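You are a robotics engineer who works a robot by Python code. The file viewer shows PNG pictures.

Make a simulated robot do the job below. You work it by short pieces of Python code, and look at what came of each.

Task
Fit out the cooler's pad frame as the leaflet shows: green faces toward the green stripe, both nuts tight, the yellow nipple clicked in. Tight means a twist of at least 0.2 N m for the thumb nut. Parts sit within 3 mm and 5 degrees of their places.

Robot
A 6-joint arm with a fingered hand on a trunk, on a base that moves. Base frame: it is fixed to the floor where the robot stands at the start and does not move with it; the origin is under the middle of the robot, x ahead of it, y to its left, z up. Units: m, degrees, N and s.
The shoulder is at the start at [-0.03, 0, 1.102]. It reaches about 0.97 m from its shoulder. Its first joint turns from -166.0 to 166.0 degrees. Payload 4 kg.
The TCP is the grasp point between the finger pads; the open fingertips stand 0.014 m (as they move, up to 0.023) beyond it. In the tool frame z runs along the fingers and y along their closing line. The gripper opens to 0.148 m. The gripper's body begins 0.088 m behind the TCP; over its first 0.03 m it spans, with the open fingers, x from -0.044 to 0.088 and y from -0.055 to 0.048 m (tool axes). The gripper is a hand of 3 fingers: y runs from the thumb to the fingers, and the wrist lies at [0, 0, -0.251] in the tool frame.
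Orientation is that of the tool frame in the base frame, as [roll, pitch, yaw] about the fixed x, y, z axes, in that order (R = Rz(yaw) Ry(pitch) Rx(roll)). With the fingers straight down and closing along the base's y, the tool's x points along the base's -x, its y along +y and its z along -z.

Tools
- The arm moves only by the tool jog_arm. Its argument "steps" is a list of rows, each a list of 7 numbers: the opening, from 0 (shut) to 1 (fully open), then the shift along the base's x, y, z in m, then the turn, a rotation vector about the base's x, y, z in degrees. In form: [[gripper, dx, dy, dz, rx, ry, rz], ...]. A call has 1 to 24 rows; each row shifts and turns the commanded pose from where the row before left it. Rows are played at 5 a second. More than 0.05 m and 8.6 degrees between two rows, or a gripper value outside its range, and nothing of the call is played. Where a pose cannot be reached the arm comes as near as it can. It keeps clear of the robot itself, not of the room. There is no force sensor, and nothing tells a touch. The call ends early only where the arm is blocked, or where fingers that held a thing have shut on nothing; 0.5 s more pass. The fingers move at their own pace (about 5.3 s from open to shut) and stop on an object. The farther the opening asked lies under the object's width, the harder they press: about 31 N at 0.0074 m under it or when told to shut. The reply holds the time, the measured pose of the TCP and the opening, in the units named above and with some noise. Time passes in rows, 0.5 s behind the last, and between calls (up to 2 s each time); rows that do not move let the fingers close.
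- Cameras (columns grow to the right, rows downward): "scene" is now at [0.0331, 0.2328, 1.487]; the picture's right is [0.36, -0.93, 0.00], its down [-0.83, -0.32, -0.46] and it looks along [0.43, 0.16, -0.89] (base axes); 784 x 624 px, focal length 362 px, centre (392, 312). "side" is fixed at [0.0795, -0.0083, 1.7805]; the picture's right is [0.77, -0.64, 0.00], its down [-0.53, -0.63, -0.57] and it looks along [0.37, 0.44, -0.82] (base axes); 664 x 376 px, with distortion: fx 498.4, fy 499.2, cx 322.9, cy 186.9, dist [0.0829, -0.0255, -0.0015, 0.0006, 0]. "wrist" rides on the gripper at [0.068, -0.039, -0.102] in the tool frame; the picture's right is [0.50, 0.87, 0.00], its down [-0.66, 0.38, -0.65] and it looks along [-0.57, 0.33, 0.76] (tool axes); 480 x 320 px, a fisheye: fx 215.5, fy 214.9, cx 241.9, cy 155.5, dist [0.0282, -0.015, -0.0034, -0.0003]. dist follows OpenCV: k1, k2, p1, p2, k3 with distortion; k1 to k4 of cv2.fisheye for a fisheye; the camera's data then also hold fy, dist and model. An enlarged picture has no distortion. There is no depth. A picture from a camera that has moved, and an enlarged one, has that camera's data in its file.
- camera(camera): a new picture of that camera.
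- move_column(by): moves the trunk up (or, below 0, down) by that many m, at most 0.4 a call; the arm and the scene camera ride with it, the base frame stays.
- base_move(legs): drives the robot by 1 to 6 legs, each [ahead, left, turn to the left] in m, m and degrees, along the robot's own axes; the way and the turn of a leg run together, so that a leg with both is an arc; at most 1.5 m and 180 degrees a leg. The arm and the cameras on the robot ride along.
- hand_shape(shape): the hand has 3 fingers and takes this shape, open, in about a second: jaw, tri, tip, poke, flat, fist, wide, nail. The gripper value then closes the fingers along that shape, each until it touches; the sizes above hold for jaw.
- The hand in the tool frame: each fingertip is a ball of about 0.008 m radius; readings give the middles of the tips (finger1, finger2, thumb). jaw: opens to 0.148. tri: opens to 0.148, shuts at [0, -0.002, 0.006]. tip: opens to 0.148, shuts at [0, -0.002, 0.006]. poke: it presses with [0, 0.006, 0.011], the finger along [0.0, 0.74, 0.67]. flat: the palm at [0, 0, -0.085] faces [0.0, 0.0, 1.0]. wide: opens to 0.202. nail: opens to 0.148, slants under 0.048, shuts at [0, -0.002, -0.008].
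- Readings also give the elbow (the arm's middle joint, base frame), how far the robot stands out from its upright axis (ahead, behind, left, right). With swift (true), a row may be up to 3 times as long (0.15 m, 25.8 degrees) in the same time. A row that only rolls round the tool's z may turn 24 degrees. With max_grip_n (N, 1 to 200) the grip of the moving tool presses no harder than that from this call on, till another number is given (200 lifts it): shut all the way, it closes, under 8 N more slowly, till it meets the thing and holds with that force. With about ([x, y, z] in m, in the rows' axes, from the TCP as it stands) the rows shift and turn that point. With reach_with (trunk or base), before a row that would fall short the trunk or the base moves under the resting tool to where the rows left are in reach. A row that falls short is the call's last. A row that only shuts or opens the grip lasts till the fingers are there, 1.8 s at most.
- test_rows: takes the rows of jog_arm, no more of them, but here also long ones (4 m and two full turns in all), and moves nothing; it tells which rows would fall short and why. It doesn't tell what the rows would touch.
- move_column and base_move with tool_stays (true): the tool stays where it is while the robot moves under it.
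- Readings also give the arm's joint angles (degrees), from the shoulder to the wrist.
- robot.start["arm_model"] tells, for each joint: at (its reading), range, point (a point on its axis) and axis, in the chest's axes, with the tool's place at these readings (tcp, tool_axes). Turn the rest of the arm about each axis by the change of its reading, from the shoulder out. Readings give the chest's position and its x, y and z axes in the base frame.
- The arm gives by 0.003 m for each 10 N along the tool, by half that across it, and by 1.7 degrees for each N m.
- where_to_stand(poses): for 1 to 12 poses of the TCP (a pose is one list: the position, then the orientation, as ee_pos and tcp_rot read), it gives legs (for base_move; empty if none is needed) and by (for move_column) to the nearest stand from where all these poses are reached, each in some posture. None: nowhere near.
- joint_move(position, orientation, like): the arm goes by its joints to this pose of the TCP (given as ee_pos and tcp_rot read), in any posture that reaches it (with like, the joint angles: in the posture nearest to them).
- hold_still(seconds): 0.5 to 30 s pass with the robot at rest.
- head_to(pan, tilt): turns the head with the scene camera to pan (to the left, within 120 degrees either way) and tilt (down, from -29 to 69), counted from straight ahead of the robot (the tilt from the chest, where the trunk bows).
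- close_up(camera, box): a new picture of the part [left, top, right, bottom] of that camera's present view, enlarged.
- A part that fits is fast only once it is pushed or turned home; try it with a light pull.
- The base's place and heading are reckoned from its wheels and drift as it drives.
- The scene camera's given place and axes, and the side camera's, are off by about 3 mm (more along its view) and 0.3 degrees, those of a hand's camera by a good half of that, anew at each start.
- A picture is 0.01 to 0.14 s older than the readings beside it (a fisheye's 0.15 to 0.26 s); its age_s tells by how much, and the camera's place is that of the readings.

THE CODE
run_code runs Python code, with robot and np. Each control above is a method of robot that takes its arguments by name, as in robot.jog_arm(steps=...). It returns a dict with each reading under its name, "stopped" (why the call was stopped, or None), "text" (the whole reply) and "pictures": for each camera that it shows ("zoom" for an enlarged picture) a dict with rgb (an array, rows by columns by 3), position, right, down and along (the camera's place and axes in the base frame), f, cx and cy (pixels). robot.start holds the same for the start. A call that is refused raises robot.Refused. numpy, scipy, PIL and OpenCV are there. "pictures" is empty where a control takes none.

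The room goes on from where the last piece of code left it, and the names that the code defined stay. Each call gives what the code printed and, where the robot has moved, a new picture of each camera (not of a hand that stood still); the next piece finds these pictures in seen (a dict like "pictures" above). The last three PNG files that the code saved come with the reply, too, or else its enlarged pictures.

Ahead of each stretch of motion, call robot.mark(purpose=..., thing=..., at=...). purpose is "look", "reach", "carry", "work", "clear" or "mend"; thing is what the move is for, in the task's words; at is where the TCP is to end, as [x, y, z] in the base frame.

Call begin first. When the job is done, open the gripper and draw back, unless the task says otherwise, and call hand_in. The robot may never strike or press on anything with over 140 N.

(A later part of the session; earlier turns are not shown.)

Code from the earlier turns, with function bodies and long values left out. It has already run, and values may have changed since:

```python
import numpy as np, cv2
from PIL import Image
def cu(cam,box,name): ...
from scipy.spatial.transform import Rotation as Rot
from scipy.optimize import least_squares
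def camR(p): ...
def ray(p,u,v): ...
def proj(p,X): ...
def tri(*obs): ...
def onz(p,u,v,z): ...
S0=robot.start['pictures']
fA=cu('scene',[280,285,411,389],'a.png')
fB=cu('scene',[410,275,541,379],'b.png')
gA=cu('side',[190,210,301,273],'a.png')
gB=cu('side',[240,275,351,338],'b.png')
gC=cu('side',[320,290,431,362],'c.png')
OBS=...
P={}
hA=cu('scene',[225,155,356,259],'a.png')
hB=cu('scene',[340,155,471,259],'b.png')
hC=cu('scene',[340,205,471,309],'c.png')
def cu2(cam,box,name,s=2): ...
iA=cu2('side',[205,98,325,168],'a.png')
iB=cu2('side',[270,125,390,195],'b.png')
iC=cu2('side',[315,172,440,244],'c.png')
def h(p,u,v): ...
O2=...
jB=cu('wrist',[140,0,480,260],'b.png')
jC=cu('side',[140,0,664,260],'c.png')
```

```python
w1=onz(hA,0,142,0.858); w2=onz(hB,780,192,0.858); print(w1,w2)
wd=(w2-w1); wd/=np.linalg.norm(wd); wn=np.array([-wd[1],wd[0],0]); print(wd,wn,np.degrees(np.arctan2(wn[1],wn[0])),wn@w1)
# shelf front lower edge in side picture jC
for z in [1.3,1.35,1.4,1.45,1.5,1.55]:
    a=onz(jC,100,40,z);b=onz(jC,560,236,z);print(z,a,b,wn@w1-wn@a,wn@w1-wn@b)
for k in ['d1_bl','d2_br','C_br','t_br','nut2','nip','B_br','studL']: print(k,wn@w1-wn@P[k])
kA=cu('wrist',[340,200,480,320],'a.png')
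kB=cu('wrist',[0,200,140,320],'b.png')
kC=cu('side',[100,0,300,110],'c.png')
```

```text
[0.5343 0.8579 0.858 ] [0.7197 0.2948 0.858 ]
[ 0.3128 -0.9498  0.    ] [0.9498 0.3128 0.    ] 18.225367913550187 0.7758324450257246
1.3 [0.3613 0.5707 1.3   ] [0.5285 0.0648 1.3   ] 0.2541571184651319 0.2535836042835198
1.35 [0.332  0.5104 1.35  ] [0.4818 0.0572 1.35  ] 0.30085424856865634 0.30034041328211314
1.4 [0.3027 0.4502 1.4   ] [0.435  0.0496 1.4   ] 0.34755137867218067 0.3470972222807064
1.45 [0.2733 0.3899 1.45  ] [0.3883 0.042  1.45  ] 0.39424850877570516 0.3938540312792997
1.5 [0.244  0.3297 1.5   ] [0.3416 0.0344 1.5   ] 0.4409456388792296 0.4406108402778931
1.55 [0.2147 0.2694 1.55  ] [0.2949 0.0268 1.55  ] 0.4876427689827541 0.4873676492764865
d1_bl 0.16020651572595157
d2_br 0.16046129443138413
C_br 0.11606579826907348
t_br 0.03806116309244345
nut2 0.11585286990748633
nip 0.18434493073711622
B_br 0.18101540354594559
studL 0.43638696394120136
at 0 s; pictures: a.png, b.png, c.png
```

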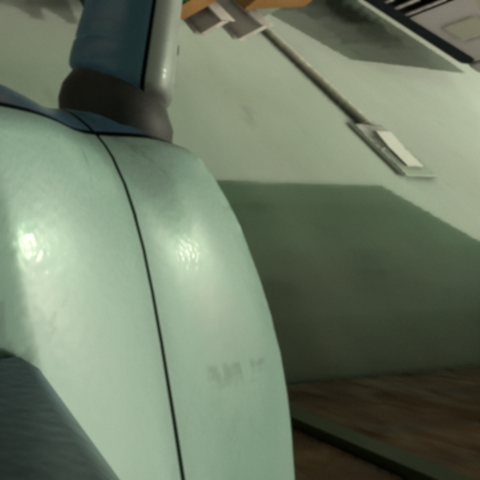

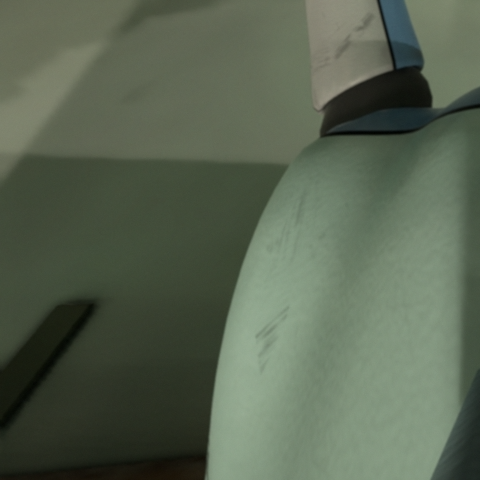

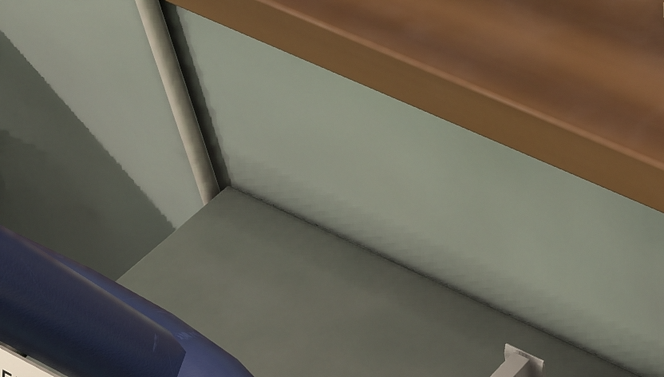

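```python
W0=wn@w1
def onwall(p,u,v,off=0):
    o,d=ray(p,u,v); return o+d*(W0-off-wn@o)/(wn@d)
for a in [(kA,300,381),(kA,470,366),(kB,60,471),(kB,200,456),(kB,80,302),(kB,5,410),(kA,300,183)]: print(onwall(*a))
print({a:b for a,b in kA.items() if a!='rgb'})
zs=onwall(kA,300,381)[2]
for a in [(kA,300,420),(kA,440,475),(kA,475,475),(kA,300,475),(jB,400,475),(jB,470,475)]:
    q=onz(*a,zs); print(q,W0-wn@q)
Image.fromarray(np.clip(jB['rgb']*1.8,0,255).astype('uint8')).resize((960,960)).save('a.png')
Image.fromarray(np.clip(S0['wrist']['rgb']*1.5,0,255).astype('uint8')).resize((1440,960),Image.LANCZOS).save('b.png')
```

```text
[0.6223 0.5909 1.3727]
[0.5367 0.8507 1.3736]
[ 0.8611 -0.1345  1.3757]
[ 0.8339 -0.052   1.3754]
[ 0.8827 -0.2     1.3043]
[ 0.8805 -0.1935  1.3516]
[0.5507 0.8082 1.2049]
{'position': array([ 0.3385, -0.0401,  1.2631]), 'right': array([-0.4999,  0.8661, -0.001 ]), 'down': array([0.6549, 0.3787, 0.654 ]), 'along': array([ 0.5667,  0.3264, -0.7565]), 'f': 250.0, 'cx': -56.3, 'cy': -56.3, 'age_s': 0.236}
[0.5859 0.4722 1.3727] 0.07165665318243375
[0.5061 0.4546 1.3727] 0.1529119057739593
[0.494  0.4757 1.3727] 0.15779802293185508
[0.5545 0.37   1.3727] 0.13338908601777533
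[0.5566 0.3796 1.3727] 0.12843917219605527
[0.5012 0.4764 1.3727] 0.15078498627950576
at 0 s; pictures: a.png, b.png
```

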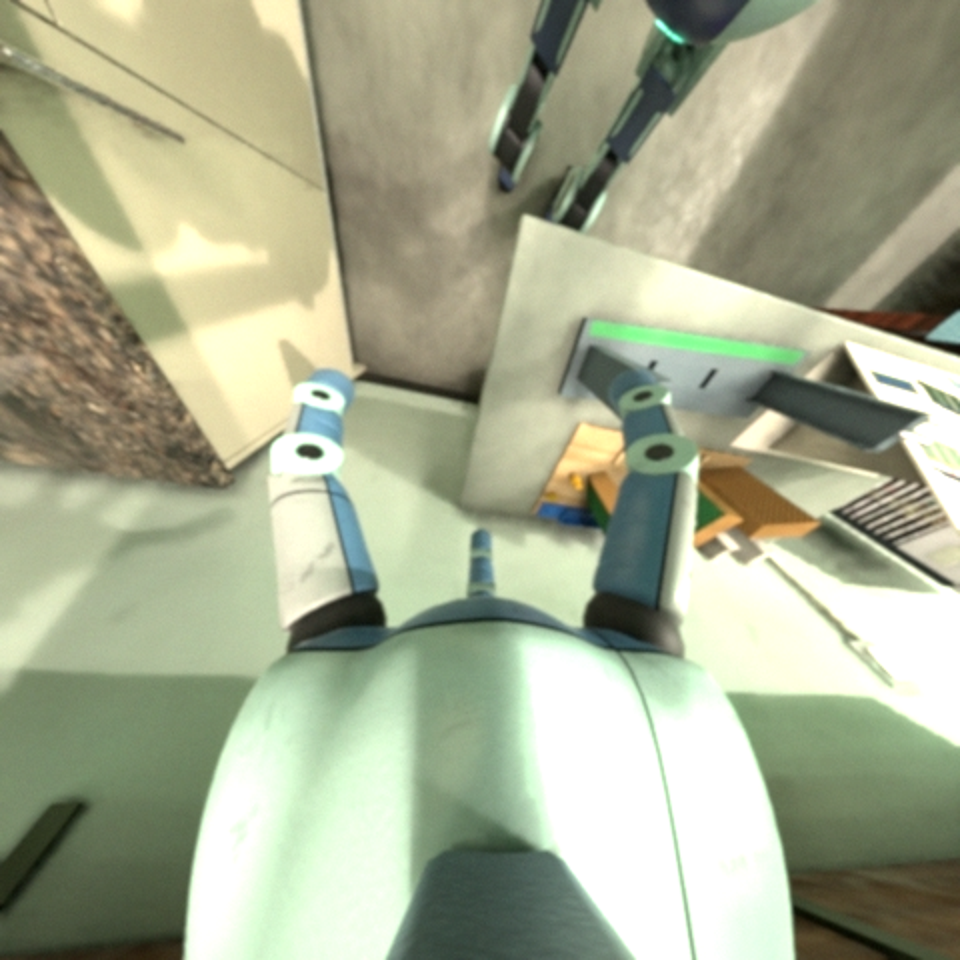

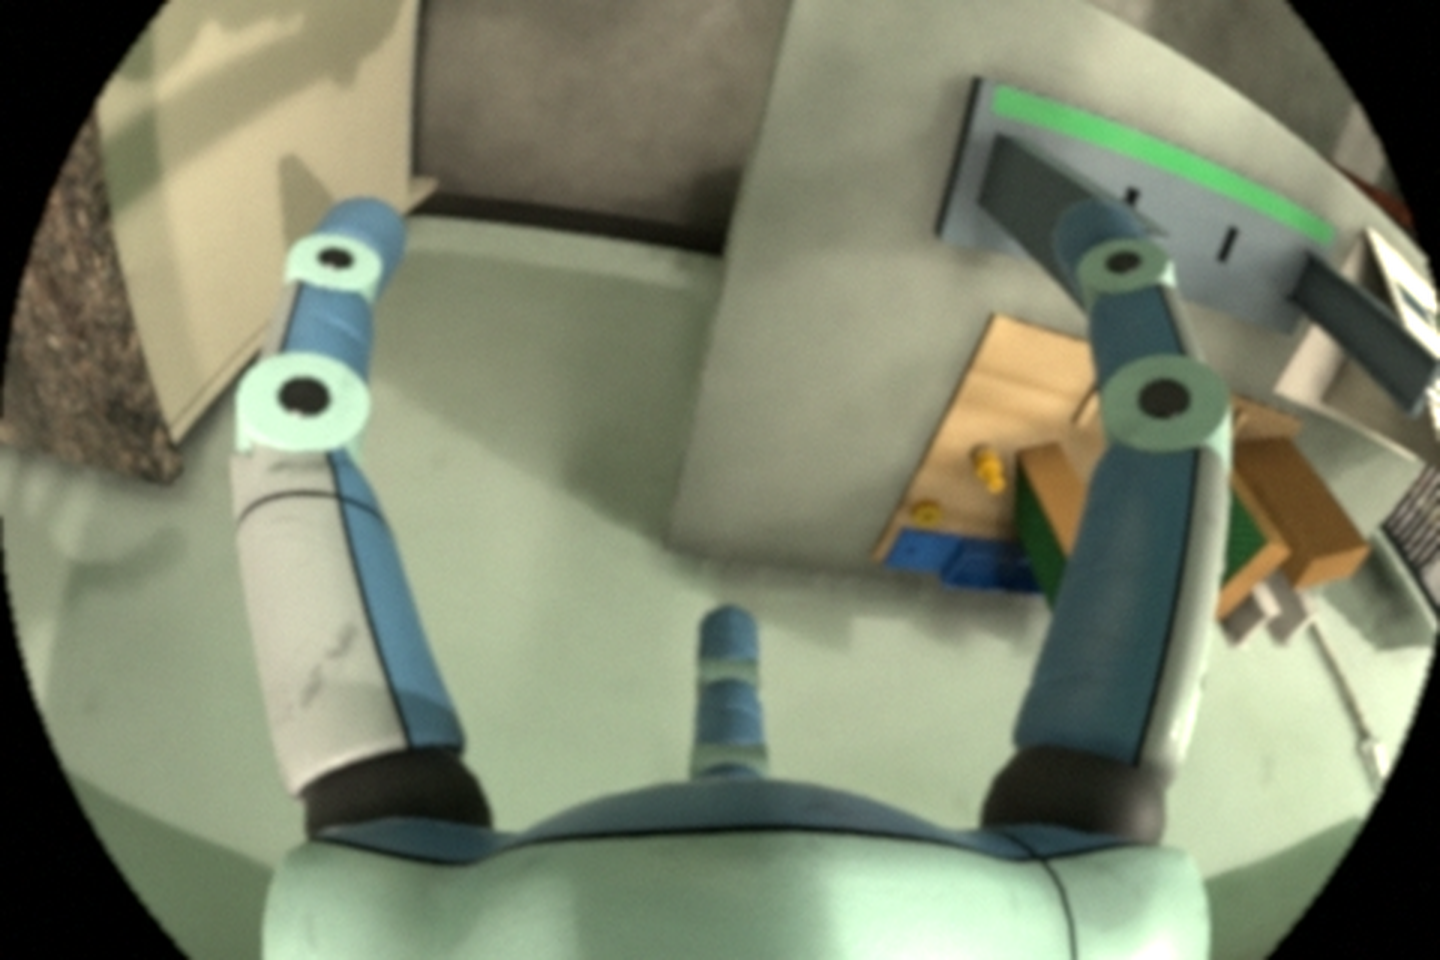

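```python
U=wn.copy(); V=np.array([-U[1],U[0],0]); Z=np.array([0,0,1.]); T=np.array([U,V,Z])
uv=lambda X: np.array(X)@T.T
xy=lambda q: np.array(q)@T
lA=cu2('side',[380,140,664,376],'a.png')
lB=cu('scene',[300,440,660,624],'b.png')
lC=cu2('side',[0,40,260,300],'c.png')
sc=S0['scene']; sd=S0['side']
print('wrist px',2*proj(lA,[[0.4064,0.0007,1.414],[0.4564,0.0007,1.414],[0.4064,0.0507,1.414],[0.4064,-0.0493,1.414]]))
for n,a in dict(tfr=(581,421),tfl=(5,395),tbr=(538,187),tbl=(122,176),leaf_br=(273,393)).items(): print(n,uv(onz(sc,*a,0.858)))
for z in [1.0,1.05,1.1,1.15]: print(uv(onz(sc,237,225,z)))
print('chair',uv(onz(sc,138,482,0)),uv(onz(sc,28,460,0.45)))
print('body',uv(onz(sc,500,528,0.9)),uv(onz(sc,500,528,0.8)),'wheel',uv(onz(sc,445,480,0.1)))
for k in P: 
    if k[0] in 'dABCnt' or k.startswith('stud'): print(k,uv(P[k]))
```

```text
wrist px [[1180.255   268.7215]
 [1280.7711  168.0758]
 [1019.1708  149.8501]
 [1358.8317  400.5012]]
tfr [ 0.2378 -0.1036  0.858 ]
tfl [0.2353 0.8954 0.858 ]
tbr [ 0.7833 -0.1065  0.858 ]
tbl [0.7728 0.9007 0.858 ]
leaf_br [0.2608 0.4273 0.858 ]
[0.5142 0.4992 1.    ]
[0.4722 0.4696 1.05  ]
[0.4301 0.44   1.1   ]
[0.388  0.4103 1.15  ]
chair [0.1189 1.1585 0.    ] [0.1529 1.1842 0.45  ]
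body [0.0765 0.0585 0.9   ] [0.0718 0.0326 0.8   ] wheel [0.1743 0.0293 0.1   ]
studL [0.3394 0.3555 1.0557]
studR [0.3665 0.0383 1.0606]
d1_bl [0.6156 0.4714 1.0409]
d1_br [0.6146 0.4422 1.0423]
d1_fl [0.5661 0.4707 1.042 ]
d1_fr [0.5669 0.443  1.0413]
d1w_fl [0.5692 0.4621 1.042 ]
d1w_fr [0.5697 0.4509 1.0416]
d1w_br [0.6101 0.4502 1.0431]
d2_bl [0.6154 0.3903 1.0414]
d2_br [0.6154 0.362  1.0414]
d2_fl [0.5664 0.3899 1.0419]
d2_fr [0.5664 0.3616 1.0421]
d2w_fl [0.5691 0.3812 1.0423]
d2w_fr [0.5691 0.3697 1.0422]
d2w_br [0.6114 0.3701 1.0421]
A_bl [0.5271 0.4986 1.0243]
A_br [0.5539 0.4121 1.0253]
A_fr [0.5185 0.4014 1.023 ]
B_bl [0.6006 0.3376 1.025 ]
B_br [0.5948 0.2982 1.0257]
B_fl [0.5117 0.3498 1.0247]
B_fr [0.5061 0.3102 1.0255]
C_bl [0.6422 0.2412 1.025 ]
C_br [0.6598 0.2055 1.0263]
C_fl [0.5629 0.199  1.0251]
C_fr [0.5808 0.1637 1.026 ]
C_fl_bot [0.5625 0.1987 0.8667]
C_fr_bot [0.5832 0.1638 0.8632]
B_br_bot [0.5958 0.2985 0.8651]
B_fr_bot [0.5084 0.3113 0.8629]
nut1 [0.5219 0.2419 0.879 ]
nut2 [0.66   0.109  0.8811]
nip [0.5915 0.1335 0.9075]
t_holeR [0.7145 0.1175 0.8717]
t_br [0.7378 0.0994 0.8729]
t_fr [0.6886 0.0995 0.8723]
t_box_bl [0.7397 0.3923 0.8885]
tray_br [0.7409 0.0889 0.8659]
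at 0 s; pictures: a.png, b.png, c.png
```

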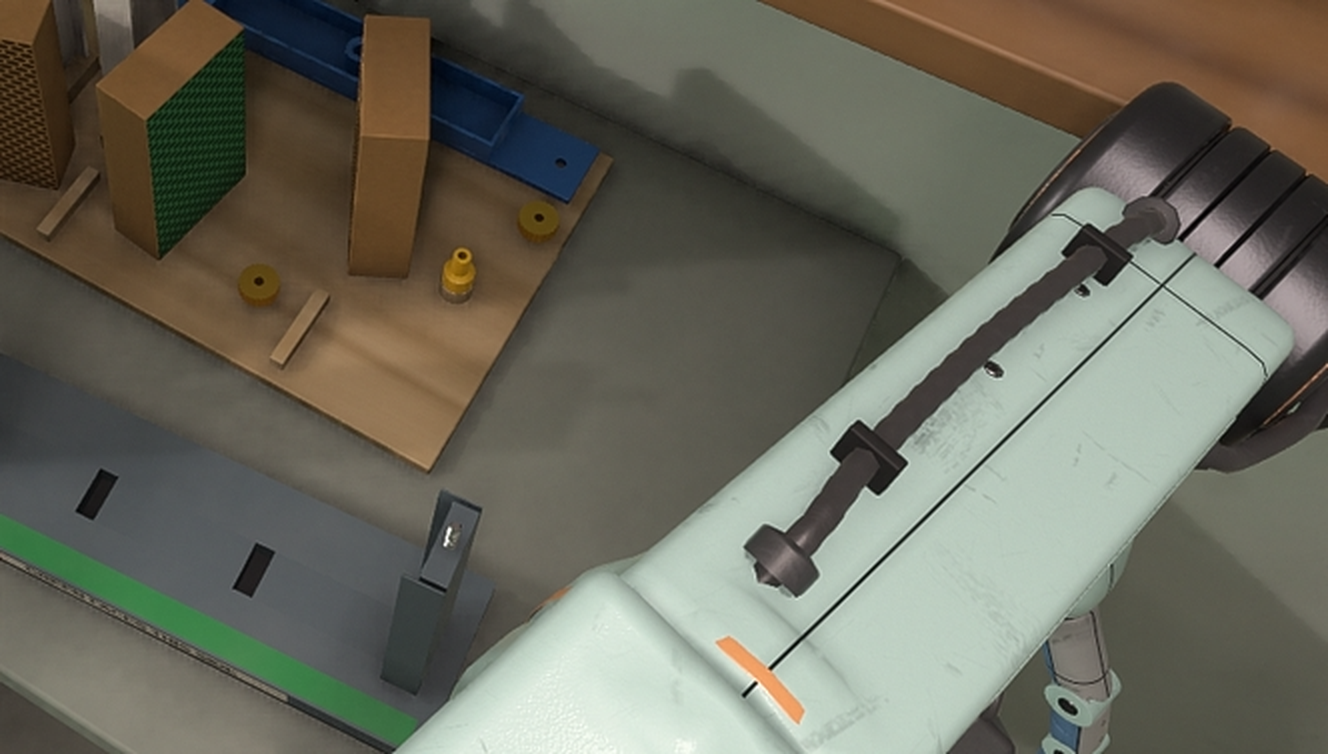

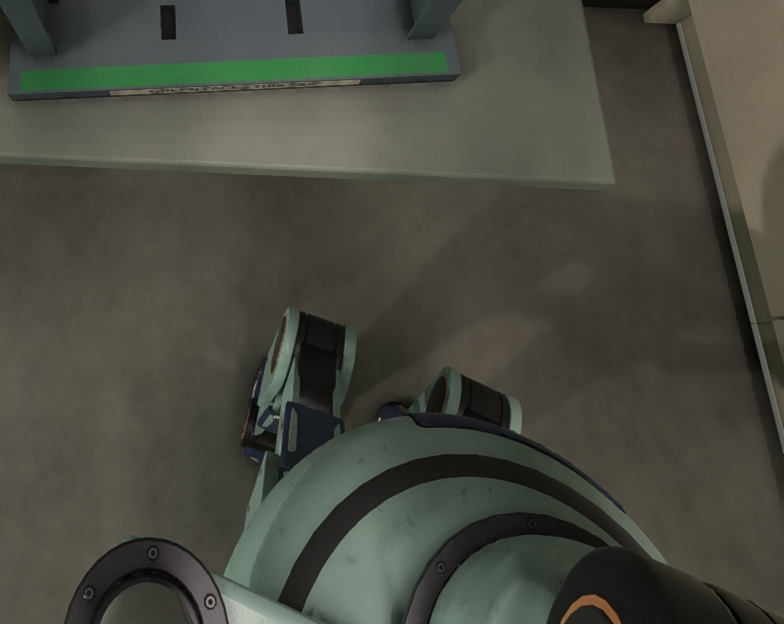

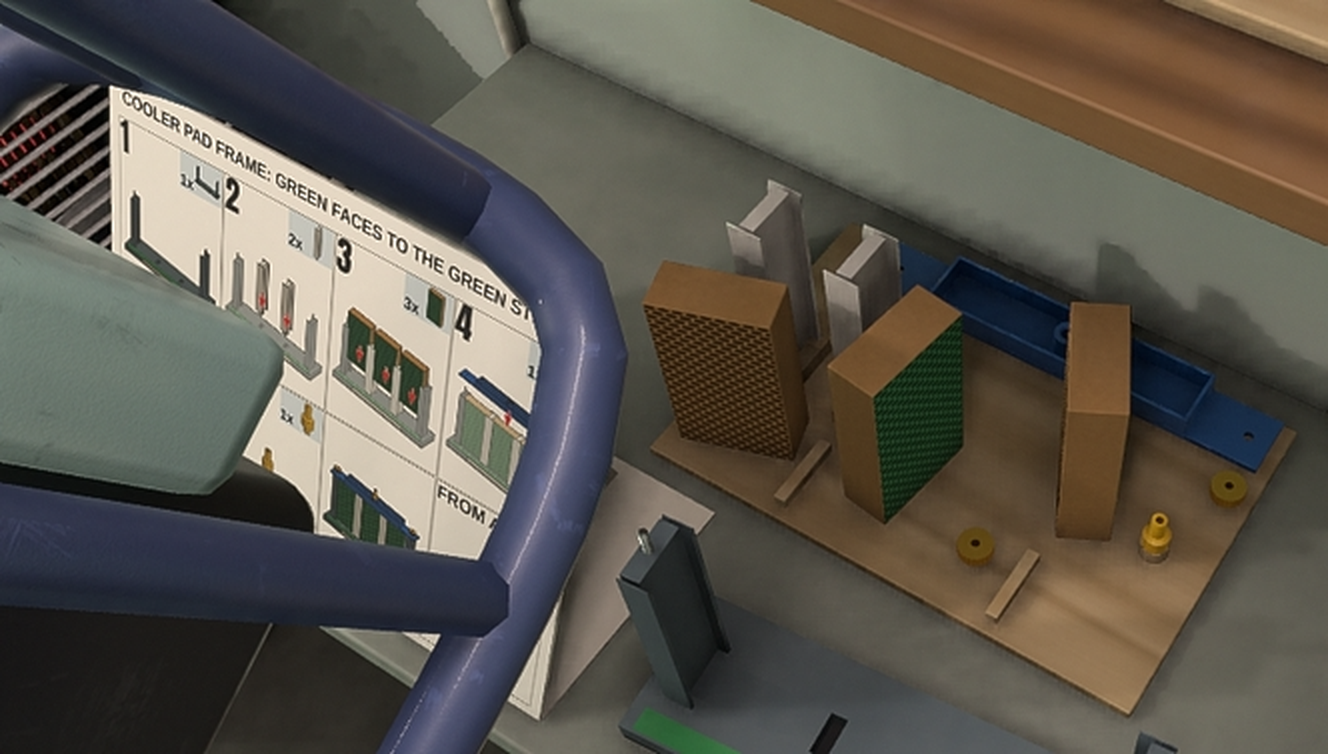

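```python
AM=robot.start['arm_model']; JI=[0,1,3,4,5,6]
A_at=np.array(AM['at'])[JI]; A_p=np.array(AM['point'])[JI]; A_a=np.array(AM['axis'])[JI]; A_a/=np.linalg.norm(A_a,axis=1)[:,None]; A_r=np.array(AM['range'])[JI]
def fk(q,cp,cR):
    R=cR.copy(); t=np.array(cp,float); fr=[]
    for i in range(6):
        Ri=Rot.from_rotvec(A_a[i]*np.radians(q[i]-A_at[i])).as_matrix()
        t=t+R@(A_p[i]-Ri@A_p[i]); R=R@Ri; fr.append((R,t))
    return t+R@np.array(AM['tcp']), R@np.array(AM['tool_axes']).T, fr
def ik(p,R,cp,cR,q0):
    def f(q):
        a,b,_=fk(q,cp,cR); return np.r_[(a-p)*10,Rot.from_matrix(b@R.T).as_rotvec()]
    s=least_squares(f,q0); return s.x,np.linalg.norm(s.fun)
def armpts(q,cp,cR):
    p,R,fr=fk(q,cp,cR)
    el=fr[1][0]@A_p[2]+fr[1][1]; w=fr[3][0]@A_p[4]+fr[3][1]; f0=fr[2][0]@(A_p[3]-0.115*A_a[3])+fr[2][1]
    pts=[(w+(f0-w)*s,0.056) for s in np.linspace(0,1,12)]+[(el,0.065)]
    pts+=[(p-R[:,2]*s,0.055) for s in np.linspace(0.12,0.25,6)]+[(p+R@np.array([0.068,-0.039,-0.112]),0.03)]
    return pts
SH=dict(u=0.453,z0=1.372,z1=1.40)
def shelfclr(q,cp,cR):
    m=9
    for X,r in armpts(q,cp,cR):
        a=uv(X); m=min(m,np.hypot(max(SH['u']-a[0],0),max(SH['z0']-a[2],0))-r)
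    return m
def Rz(a): return Rot.from_euler('z',a,degrees=True).as_matrix()
def Rv(ax,a): return Rot.from_rotvec(np.array(ax)*np.radians(a)).as_matrix()
def Rtool(yaw_uv,tilt=0):
    # tool y heading (deg from U); tilt>0 leans the wrist toward the robot
    y=Rz(yaw_uv)@U; z=-Z; R=np.array([np.cross(y,z),y,z]).T
    return Rv(V,-tilt)@R
o,d=ray(lA,1275/2,150/2); c=np.array([0.4064,0.0007,1.414]); n=np.cross(d,[0,1,0]);n/=np.linalg.norm(n); print('housing r',n@(c-o), onz(lA,1165/2,82/2,1.44))
print('cage',uv(onz(lC,620/2,350/2,1.55)),uv(onz(lC,480/2,150/2,1.55)))
# leaflet top corner
print(tri((S0['scene'],130,221.5),(lC,330/2,183/2)))
for su,sv,sz,pitch in [(-0.03,0.25,1.10,9),(0.03,0.27,1.02,18),(0.03,0.27,0.98,22),(0.03,0.27,0.94,26),(0.0,0.25,0.98,22),(0.06,0.27,0.98,22)]:
    cR=Rv([0,1,0],pitch); cp=xy([su,sv,sz])-cR@np.array([0.03,0,0]); print('shoulder',su,sv,sz)
    for nm,pos,R in [('d1',(0.575,0.457,1.055),Rtool(0)),('d2',(0.575,0.376,1.055),Rtool(0)),('gap',(0.46,0.376,1.055),Rtool(0)),('trough',(0.705,0.277,0.885),Rtool(0,10)),('nut2',(0.66,0.11,0.88),Rtool(0)),('padup',(0.35,0.3,1.2),Rtool(0)),('slot',(0.34,0.25,1.03),Rtool(0))]:
        q,e=ik(xy(pos),R,cp,cR,np.array([-20,10,80,0,70,0.])); print('  ',nm,q.round(0),round(e,4),round(shelfclr(q,cp,cR),3))
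```

```text
housing r -0.037681351879390354 [0.4316 0.0346 1.44  ]
cage [0.1879 0.1211 1.55  ] [0.2152 0.1836 1.55  ]
(array([0.1701, 0.5891, 1.2213]), np.float64(0.025510536145707818))
shoulder -0.03 0.25 1.1
   d1 [-39.  38.  56.  -6.  79.  22.] 0.0 -0.014
   d2 [-32.  33.  64.  -5.  75.  15.] 0.0 -0.022
   gap [-35.  15.  94.  -6.  63.  19.] 0.0 -0.0
   trough [-21.  57.  46.  -4.  59.   4.] 0.0 0.092
   nut2 [ -7.  60.  39.  -1.  72. -11.] 0.0 0.11
   padup [-30.  -8. 100.  -5.  80.  12.] 0.0 0.047
   slot [-20.  -2. 123.  -4.  51.   4.] 0.0 0.089
shoulder 0.03 0.27 1.02
   d1 [-45.  18.  67. -13.  82.  27.] 0.0 -0.007
   d2 [-36.  13.  73. -11.  80.  18.] 0.0 -0.012
   gap [-41.  -4.  99. -12.  72.  25.] 0.0 0.004
   trough [-21.  31.  67.  -8.  55.   5.] 0.0 0.074
   nut2 [ -4.  33.  61.  -1.  68. -13.] 0.0 0.087
   padup [-41. -25.  96. -12.  94.  21.] 0.0 0.047
   slot [-21. -26. 124.  -7.  65.   5.] 0.0 0.089
shoulder 0.03 0.27 0.98
   d1 [-49.  16.  60. -16.  90.  29.] 0.0 0.01
   d2 [-40.   9.  67. -14.  87.  20.] 0.0 0.003
   gap [-46.  -8.  93. -16.  80.  29.] 0.0 0.008
   trough [-22.  25.  65. -10.  60.   6.] 0.0 0.099
   nut2 [ -5.  27.  58.  -2.  73. -13.] 0.0 0.112
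   padup [-53. -26.  88. -18. 103.  29.] 0.0 0.047
   slot [-25. -31. 119. -10.  72.   8.] 0.0 0.089
shoulder 0.03 0.27 0.94
   d1 [-54.  15.  51. -21.  98.  30.] 0.0 0.01
   d2 [-45.   7.  59. -18.  94.  22.] 0.0 0.01
   gap [-53. -11.  87. -21.  87.  33.] 0.0 0.01
   trough [-24.  20.  61. -12.  66.   7.] 0.0 0.126
   nut2 [ -5.  22.  53.  -2.  79. -13.] 0.0 0.138
   padup [-72. -25.  79. -27. 115.  40.] 0.0 0.047
   slot [-33. -35. 113. -14.  80.  14.] 0.0 0.089
shoulder 0.0 0.25 0.98
   d1 [-49.  24.  46. -17.  95.  27.] 0.0 0.01
   d2 [-41.  16.  56. -14.  91.  20.] 0.0 0.01
   gap [-47.  -3.  86. -16.  81.  29.] 0.0 0.009
   trough [-24.  31.  53. -10.  66.   7.] 0.0 0.126
   nut2 [ -7.  33.  47.  -3.  78. -11.] 0.0 0.137
   padup [-53. -20.  83. -18. 103.  29.] 0.0 0.047
   slot [-30. -26. 115. -11.  72.  13.] 0.0 0.089
shoulder 0.06 0.27 0.98
   d1 [-51.  10.  69. -17.  87.  31.] 0.0 0.002
   d2 [-41.   4.  75. -14.  84.  22.] 0.0 -0.003
   gap [-49. -12.  99. -17.  79.  31.] 0.0 0.007
   trough [-22.  20.  74. -10.  56.   7.] 0.0 0.077
   nut2 [ -4.  22.  68.  -2.  68. -14.] 0.0 0.088
   padup [-59. -30.  92. -19. 105.  34.] 0.0 0.047
   slot [-26. -36. 123. -10.  73.   9.] 0.0 0.089
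at 0 s; pictures: none, as the robot has not moved
```

```python
LAST={'r':robot.start}; GR={'g':1.0}
def Rof(r): return Rot.from_euler('xyz',r['tcp_rot'],degrees=True).as_matrix()
def show(r):
    LAST['r']=r
    print('t',r['time'],'stopped',r['stopped'],'uvz',uv(r['ee_pos']),'rot',r['tcp_rot'],'w',r['grip_width'],'q',r['joint angles'],'\n tips',r['fingertips'])
def rows_from(poses,p0,R0):
    rows=[]
    for p,R,g in poses:
        rows.append([float(g),*map(float,p-p0),*map(float,np.degrees(Rot.from_matrix(R@R0.T).as_rotvec()))]); p0,R0=p,R
    return rows
def interp(a,b,s):
    return (a[0]+(b[0]-a[0])*s, Rot.from_rotvec(Rot.from_matrix(b[1]@a[1].T).as_rotvec()*s).as_matrix()@a[1], b[2])
def path(start,wps):
    # wps: (pos,R,grip,n rows)
    out=[];a=start
    for p,R,g,n in wps:
        b=(np.array(p,float),R,g)
        out+=[interp(a,b,(i+1)/n) for i in range(n)]; a=b
    return out
def state(n=6):
    rs=[robot.camera(camera='wrist') for i in range(n)]
    if 'ee_pos' not in rs[0]: rs=[LAST['r']]
    return np.mean([r['ee_pos'] for r in rs],0), Rot.from_matrix([Rof(r) for r in rs]).mean().as_matrix(), rs
r=robot.camera(camera='wrist'); print(r.keys())
p0,R0,rs=state(); print([r['ee_pos'] for r in rs],[r['tcp_rot'] for r in rs])
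tgt=xy([0.32,-0.02,1.135])
poses=path((p0,R0,1),[(tgt,Rtool(0),0.26,12)])
rows=rows_from(poses,p0,R0)
print(robot.test_rows(steps=rows)['text'])
robot.mark(purpose='reach',thing='first divider',at=list(map(float,tgt)))
r=robot.jog_arm(steps=rows); show(r)
r=robot.move_column(by=-0.13,tool_stays=True); show(r); print(r['text'])
```

```text
dict_keys(['stopped', 'text', 'taken', 'pictures'])
[[0.4064, 0.0007, 1.1631]] [[179.9, -0.1, 180.0]]
every row is in reach
fingertips at the last pose, as now bent (base frame): [[0.327, 0.161, 1.129], [0.371, 0.026, 1.129], [0.232, 0.055, 1.129]]
t 2.8 stopped None uvz [ 0.3195 -0.0207  1.1344] rot [179.9, 0.0, 108.3] w 0.04 q [-15.6, -12.2, 0.0, 115.3, -2.7, 68.3, -2.0] 
 tips [[0.0225, 0.0143, 0.0064], [-0.0228, 0.0118, 0.0045], [-0.0007, -0.0266, 0.0057]]
t 5.5 stopped None uvz [ 0.319  -0.0205  1.1362] rot [-180.0, 0.2, 108.1] w 0.0403 q [-17.8, -16.1, 0.0, 94.9, -3.7, 89.8, -0.6] 
 tips [[0.0225, 0.0143, 0.0064], [-0.0234, 0.0141, 0.0063], [-0.0007, -0.0266, 0.0057]]
time: 5.5
ee_pos: [0.3094, 0.0803, 1.1362]
tcp_rot: [-180.0, 0.2, 108.1]
grip_width: 0.0403
shape: jaw
fingertips: [[0.0225, 0.0143, 0.0064], [-0.0234, 0.0141, 0.0063], [-0.0007, -0.0266, 0.0057]]
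joint angles: [-17.8, -16.1, 0.0, 94.9, -3.7, 89.8, -0.6]
elbow: [-0.0228, -0.0218, 1.3482]
trunk travel left (down, up): [-0.123, 0.194]
robot x, y, heading: [0.0005, 0.0004, 0.2]
stands out: [0.365, 0.317, 0.364, 0.26]
chest position: [-0.064, 0.0003, 0.9813]
chest axes: [[0.9785, 0.0, -0.206], [0.0, 1.0, 0.0], [0.206, 0.0, 0.9785]]
head pan, tilt: [20.9, 62.5]
at 5 s; pictures: scene, wrist, side
```

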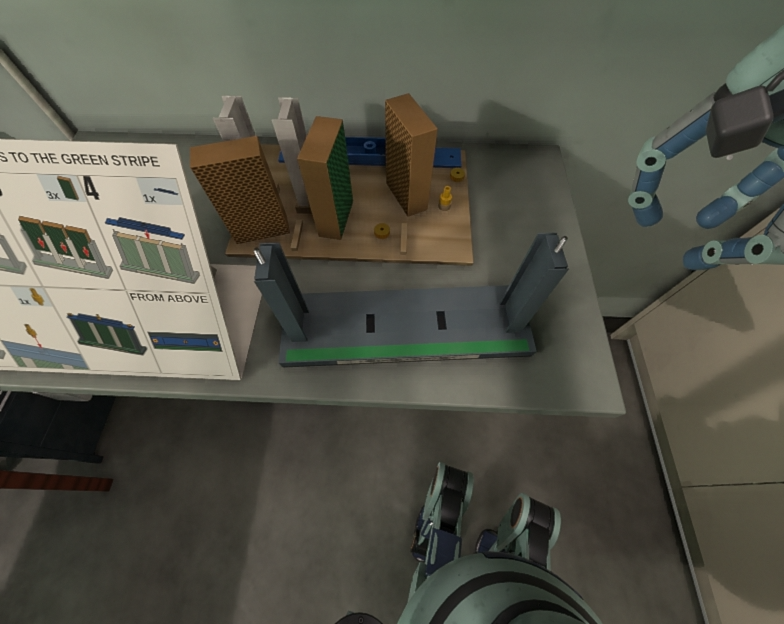

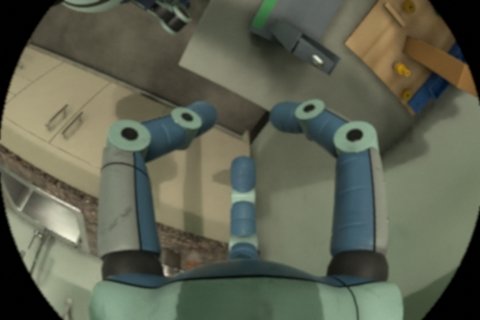

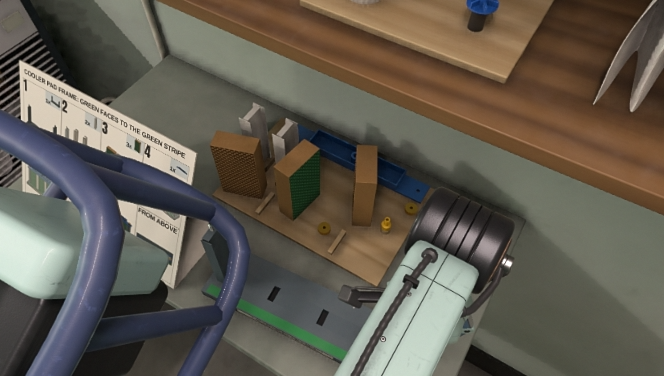

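```python
S1=dict(seen); R1=LAST['r']
print({a:b for a,b in S1['scene'].items() if a!='rgb'})
mA=cu('scene',[610,70,784,285],'a.png')
mB=cu2('wrist',[100,60,390,300],'b.png')
mC=cu2('wrist',[240,0,440,120],'c.png')
print(uv(tri((S1['scene'],178,144),(S1['side'],196,152))[0]))
```

```text
{'position': array([0.0471, 0.2327, 1.3586]), 'right': array([ 0.357 , -0.9341,  0.    ]), 'down': array([-0.8289, -0.3168, -0.461 ]), 'along': array([ 0.4307,  0.1646, -0.8874]), 'f': 361.6, 'cx': 392.0, 'cy': 312.0, 'age_s': 0.019}
[0.4091 0.4246 1.1262]
at 5 s; pictures: a.png, b.png, c.png
```

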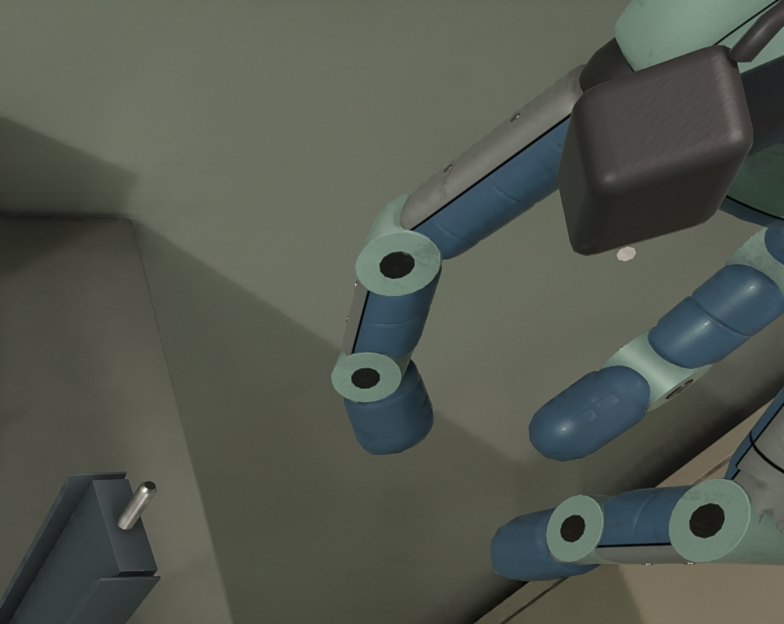

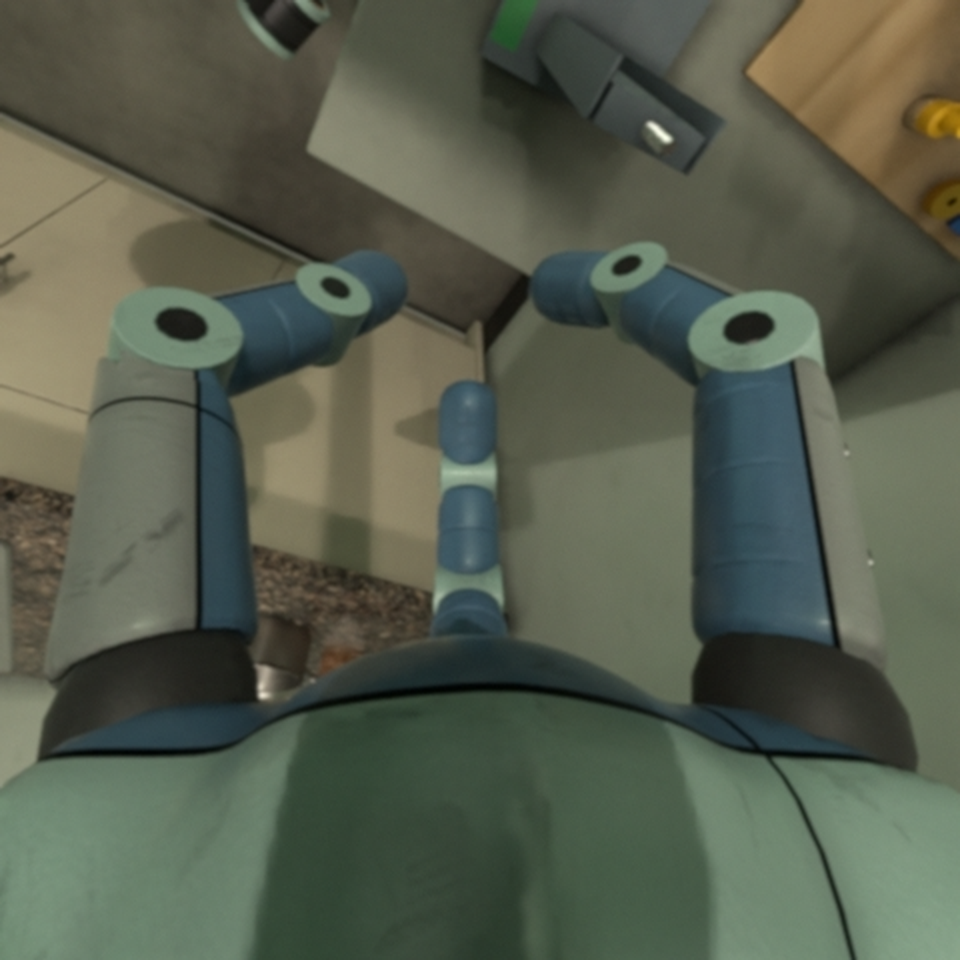

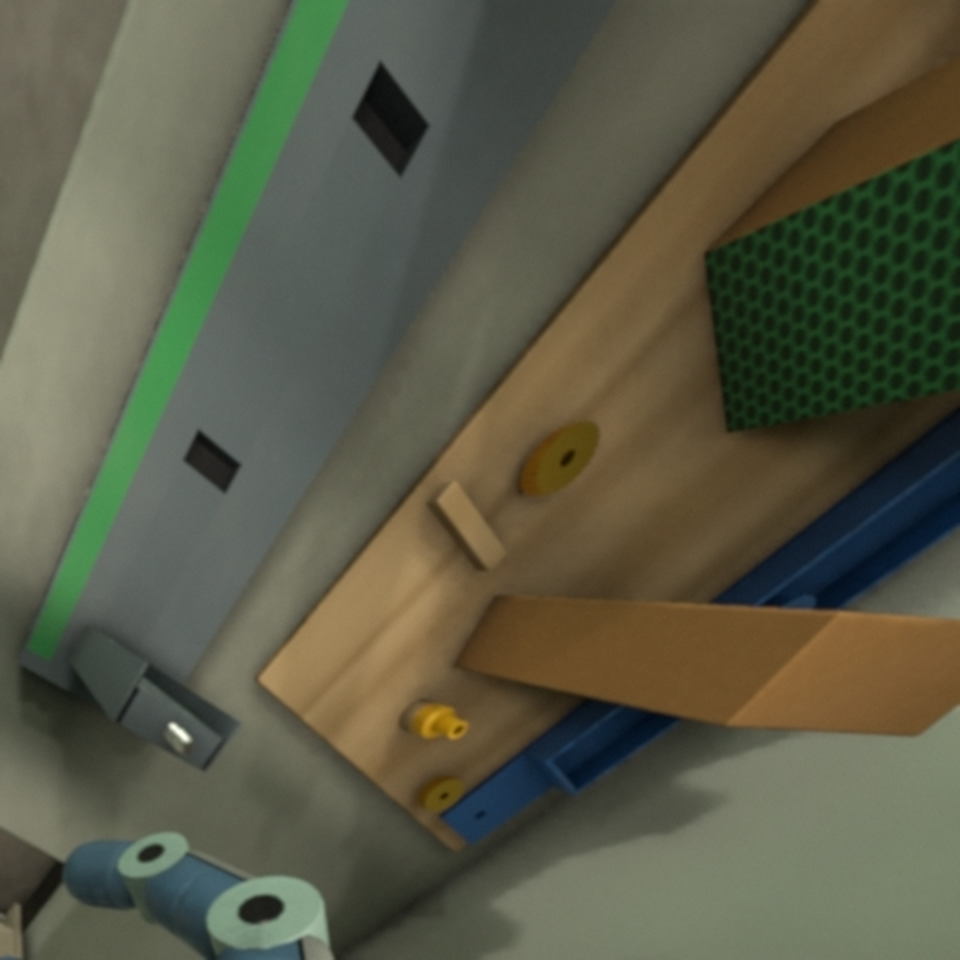

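```python
p1_=np.array(R1['ee_pos']); Rr=Rof(R1)
tl=lambda X: Rr.T@(X-p1_)
for n,a,b in [('f1_pip',(397,265),(749,327)),('f1_dip',(365,378),(627,265)),('th_pip',(707,520),(181,324)),('th_dip',(572,528),(335,287))]:
    X,e=tri((mA,*a),h(mB,*b)); q=tl(X); rad=np.array([0.866,0.5,0]) if n[0]=='f' else np.array([0,-1,0]); print(n,q,'r',q@rad,e)
tips=p1_+np.array(R1['fingertips'])@Rr.T
print(proj(mA,tips),2*proj(mB,tips))
print('cam in tool',tl(mB['position']),Rr.T@camR(mB))
for i in range(5):
    w=robot.camera(camera='wrist')['pictures']['wrist']; print(w['position'],w['along'],w['right'])
for k in ['s1_bl','s1_br','s1_fl','s1_fr','s2_bl','s2_br','s2_fl','s2_fr','nut1','nip','nut2','t_holeR','studR']: print(k,2*proj(mC,P[k]))
print(2*proj(mB,P['studR']))
def overlay(p,name,pts=[],lines=[],circ=[],s=2,gain=1.0):
    im=cv2.resize(np.clip(p['rgb']*gain,0,255).astype('uint8'),None,fx=s,fy=s,interpolation=cv2.INTER_CUBIC)
    I=lambda q:(int(round((q[0]*s-0.5)*16)),int(round((q[1]*s-0.5)*16)))
    for X in pts: cv2.circle(im,I(proj(p,X)[0]),32,(255,0,0),-1,cv2.LINE_AA,4)
    for L in lines:
        q=proj(p,L)
        for a,b in zip(q[:-1],q[1:]): cv2.line(im,I(a),I(b),(255,255,0),1,cv2.LINE_AA,4)
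    for X,r in circ:
        d=X-p['position']; D=np.linalg.norm(d); d/=D; e1=np.cross(d,[0.3,0.2,1]); e1/=np.linalg.norm(e1); e2=np.cross(d,e1)
        q=proj(p,[X+r*(np.cos(t)*e1+np.sin(t)*e2) for t in np.linspace(0,2*np.pi,41)])
        for a,b in zip(q[:-1],q[1:]): cv2.line(im,I(a),I(b),(255,0,0),1,cv2.LINE_AA,4)
    Image.fromarray(im).save(name)
overlay(mA,'a.png',circ=[(t,0.008) for t in tips],s=1.5)
overlay(mB,'b.png',circ=[(t,0.008) for t in tips])
```

```text
f1_pip [ 0.053   0.0184 -0.0433] r 0.05513483399972203 0.0018014235296059523
f1_dip [ 0.0438  0.0128 -0.0131] r 0.044309024576239905 0.0011226665283014677
th_pip [ 0.0106 -0.0548 -0.0428] r 0.054783412789751386 0.0014739616039070817
th_dip [ 0.0113 -0.0367 -0.0167] r 0.036722001669470664 0.0007785914066211942
[[400.624  430.3105]
 [566.199  436.3426]
 [534.9033 549.9771]] [[558.7803 296.9217]
 [466.6232 409.8822]
 [371.709  297.419 ]]
cam in tool [ 0.0675 -0.0395 -0.1013] [[ 0.5001 -0.6569 -0.5643]
 [ 0.866   0.3773  0.3281]
 [-0.0026 -0.6528  0.7576]]
[0.2508 0.1325 1.2373] [ 0.488  -0.437  -0.7556] [0.6678 0.7444 0.0009]
[0.2508 0.1325 1.2373] [ 0.488  -0.437  -0.7556] [0.6678 0.7444 0.0009]
[0.2508 0.1325 1.2373] [ 0.488  -0.437  -0.7556] [0.6678 0.7444 0.0009]
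[0.2508 0.1325 1.2373] [ 0.488  -0.437  -0.7556] [0.6678 0.7444 0.0009]
[0.2508 0.1325 1.2373] [ 0.488  -0.437  -0.7556] [0.6678 0.7444 0.0009]
s1_bl [[430.8832 121.5857]]
s1_br [[401.7173 174.8785]]
s1_fl [[380.2956  56.4208]]
s1_fr [[351.395  115.9556]]
s2_bl [[243.7233 463.1376]]
s2_br [[227.4578 492.8743]]
s2_fl [[199.6474 427.4168]]
s2_fr [[184.0395 459.4698]]
nut1 [[574.717  450.6042]]
nip [[465.8317 725.9468]]
nut2 [[452.0375 792.3453]]
t_holeR [[488.8588 811.234 ]]
studR [[192.9139 749.1867]]
[[673.3464 150.0588]]
at 5 s; pictures: a.png, b.png
```

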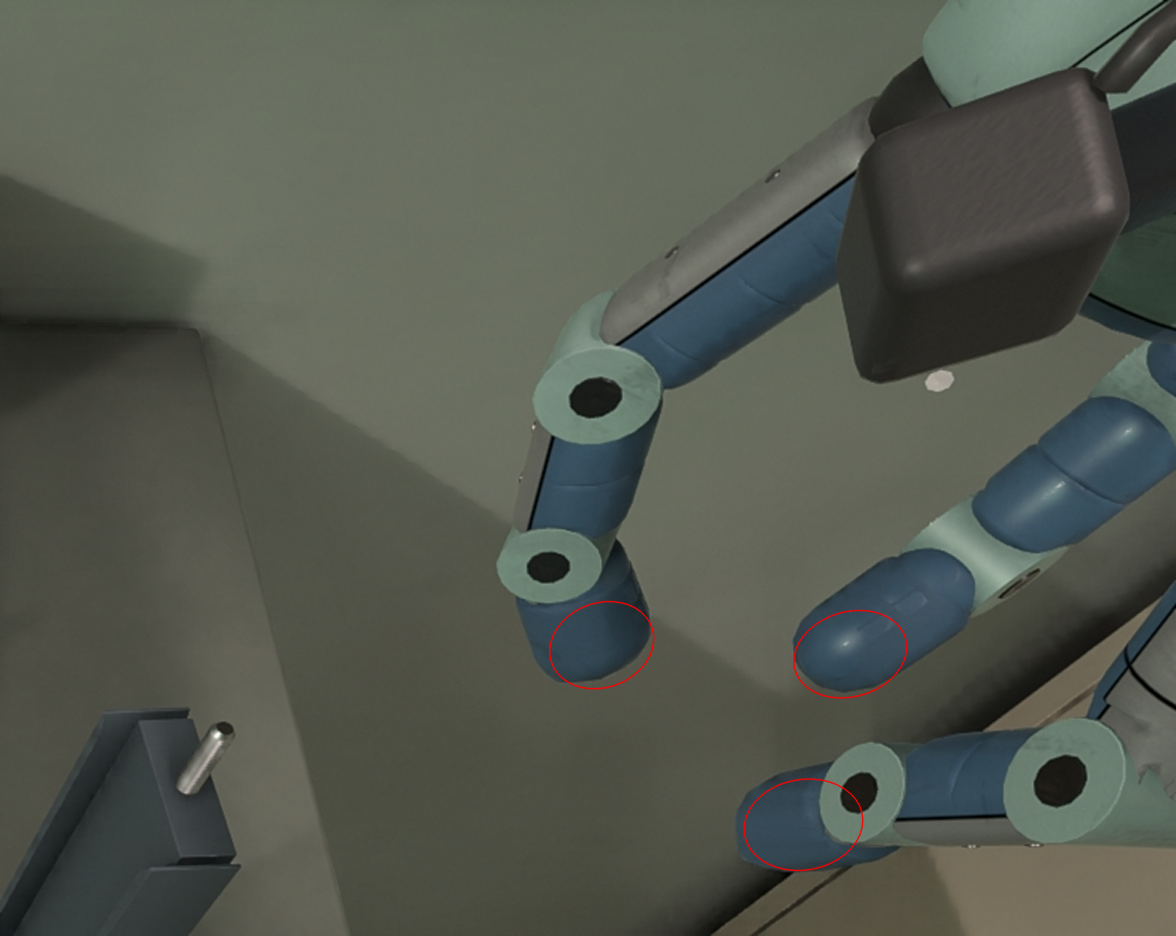

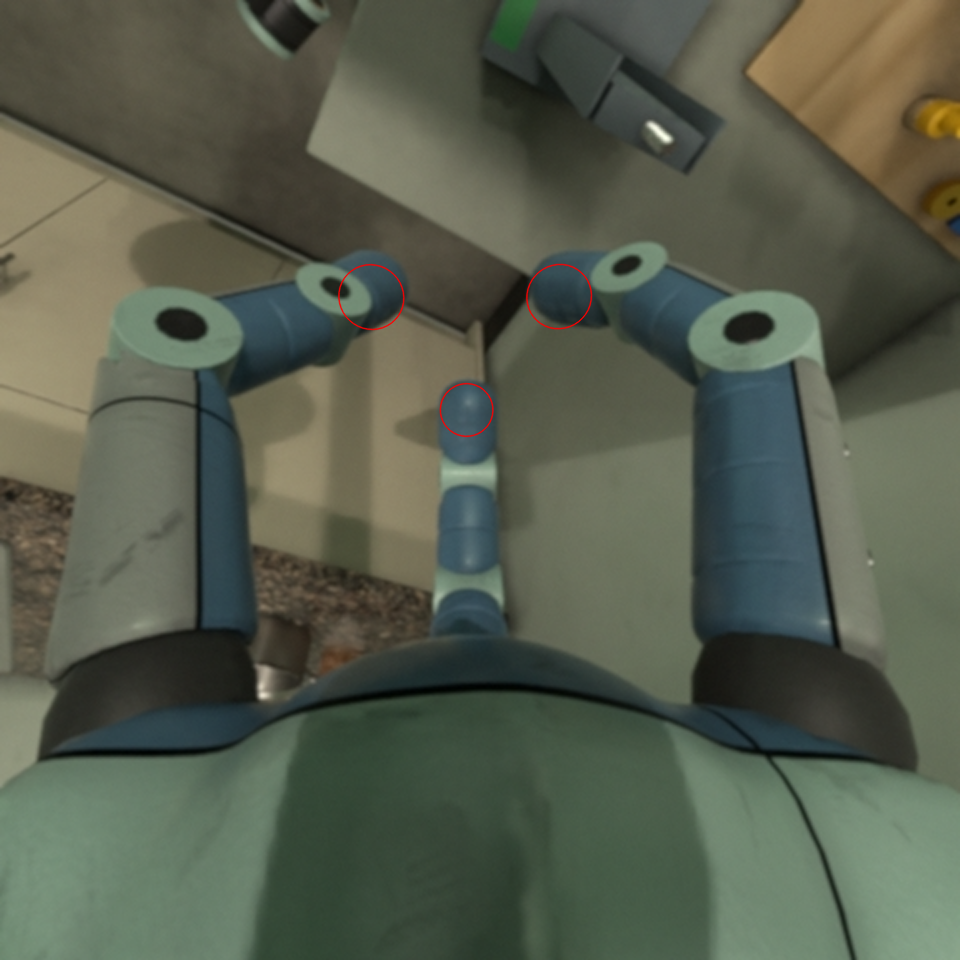

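```python
def zoom(cam,X,name=None,mag=6,s=1,pic=None):
    p=pic or robot.camera(camera=cam)['pictures'][cam]
    H,W=p['rgb'].shape[:2]; c=proj(p,X).mean(0)
    w,hh=W/mag/2,H/mag/2
    if cam=='wrist': hh=w
    c=np.clip(c,[w,hh],[W-w,H-hh])
    z=robot.close_up(camera=cam,box=[int(round(v)) for v in (c[0]-w,c[1]-hh,c[0]+w,c[1]+hh)])['pictures']['zoom']
    z=dict(z); z['cam']=cam
    if name:
        im=Image.fromarray(z['rgb']); im.resize((int(im.width*s),int(im.height*s)),Image.LANCZOS).save(name)
    return z
n1=zoom('scene',[P['s1_bl'],P['s2_fr']],'a.png')
n2=zoom('scene',[P['studL'],P['B_fr_bot']],'b.png')
n3=zoom('scene',[P['studR'],P['nut2']],'c.png')
n4=zoom('scene',[P['d1_bl'],P['B_br']])
# reach test for the planned stand, mapped into the present one
B=np.array([-0.0117,0.2736,0]); Hd=24
cur=(np.array(R1['ee_pos']),Rof(R1),0.26)
for nm,pos,R in [('d1',(0.575,0.457,1.055),Rtool(0)),('padA',(0.52,0.45,1.03),Rtool(17)),('padup',(0.34,0.31,1.21),Rtool(5)),('studL',(0.339,0.356,1.06),Rtool(0)),('trough',(0.705,0.277,0.885),Rtool(0,10)),('nut2',(0.66,0.11,0.88),Rtool(0)),('nut1',(0.52,0.24,0.88),Rtool(0))]:
    pp=Rz(-Hd)@(xy(pos)-B); RR=Rz(-Hd)@R
    print(nm,robot.test_rows(steps=rows_from([(pp,RR,0.26)],cur[0],cur[1]))['text'].split('\n')[0])
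```

```text
d1 every row is in reach
padA every row is in reach
padup every row is in reach
studL every row is in reach
trough every row is in reach
nut2 every row is in reach
nut1 every row is in reach
at 5 s; pictures: scene, wrist, side, a.png, b.png, c.png
```

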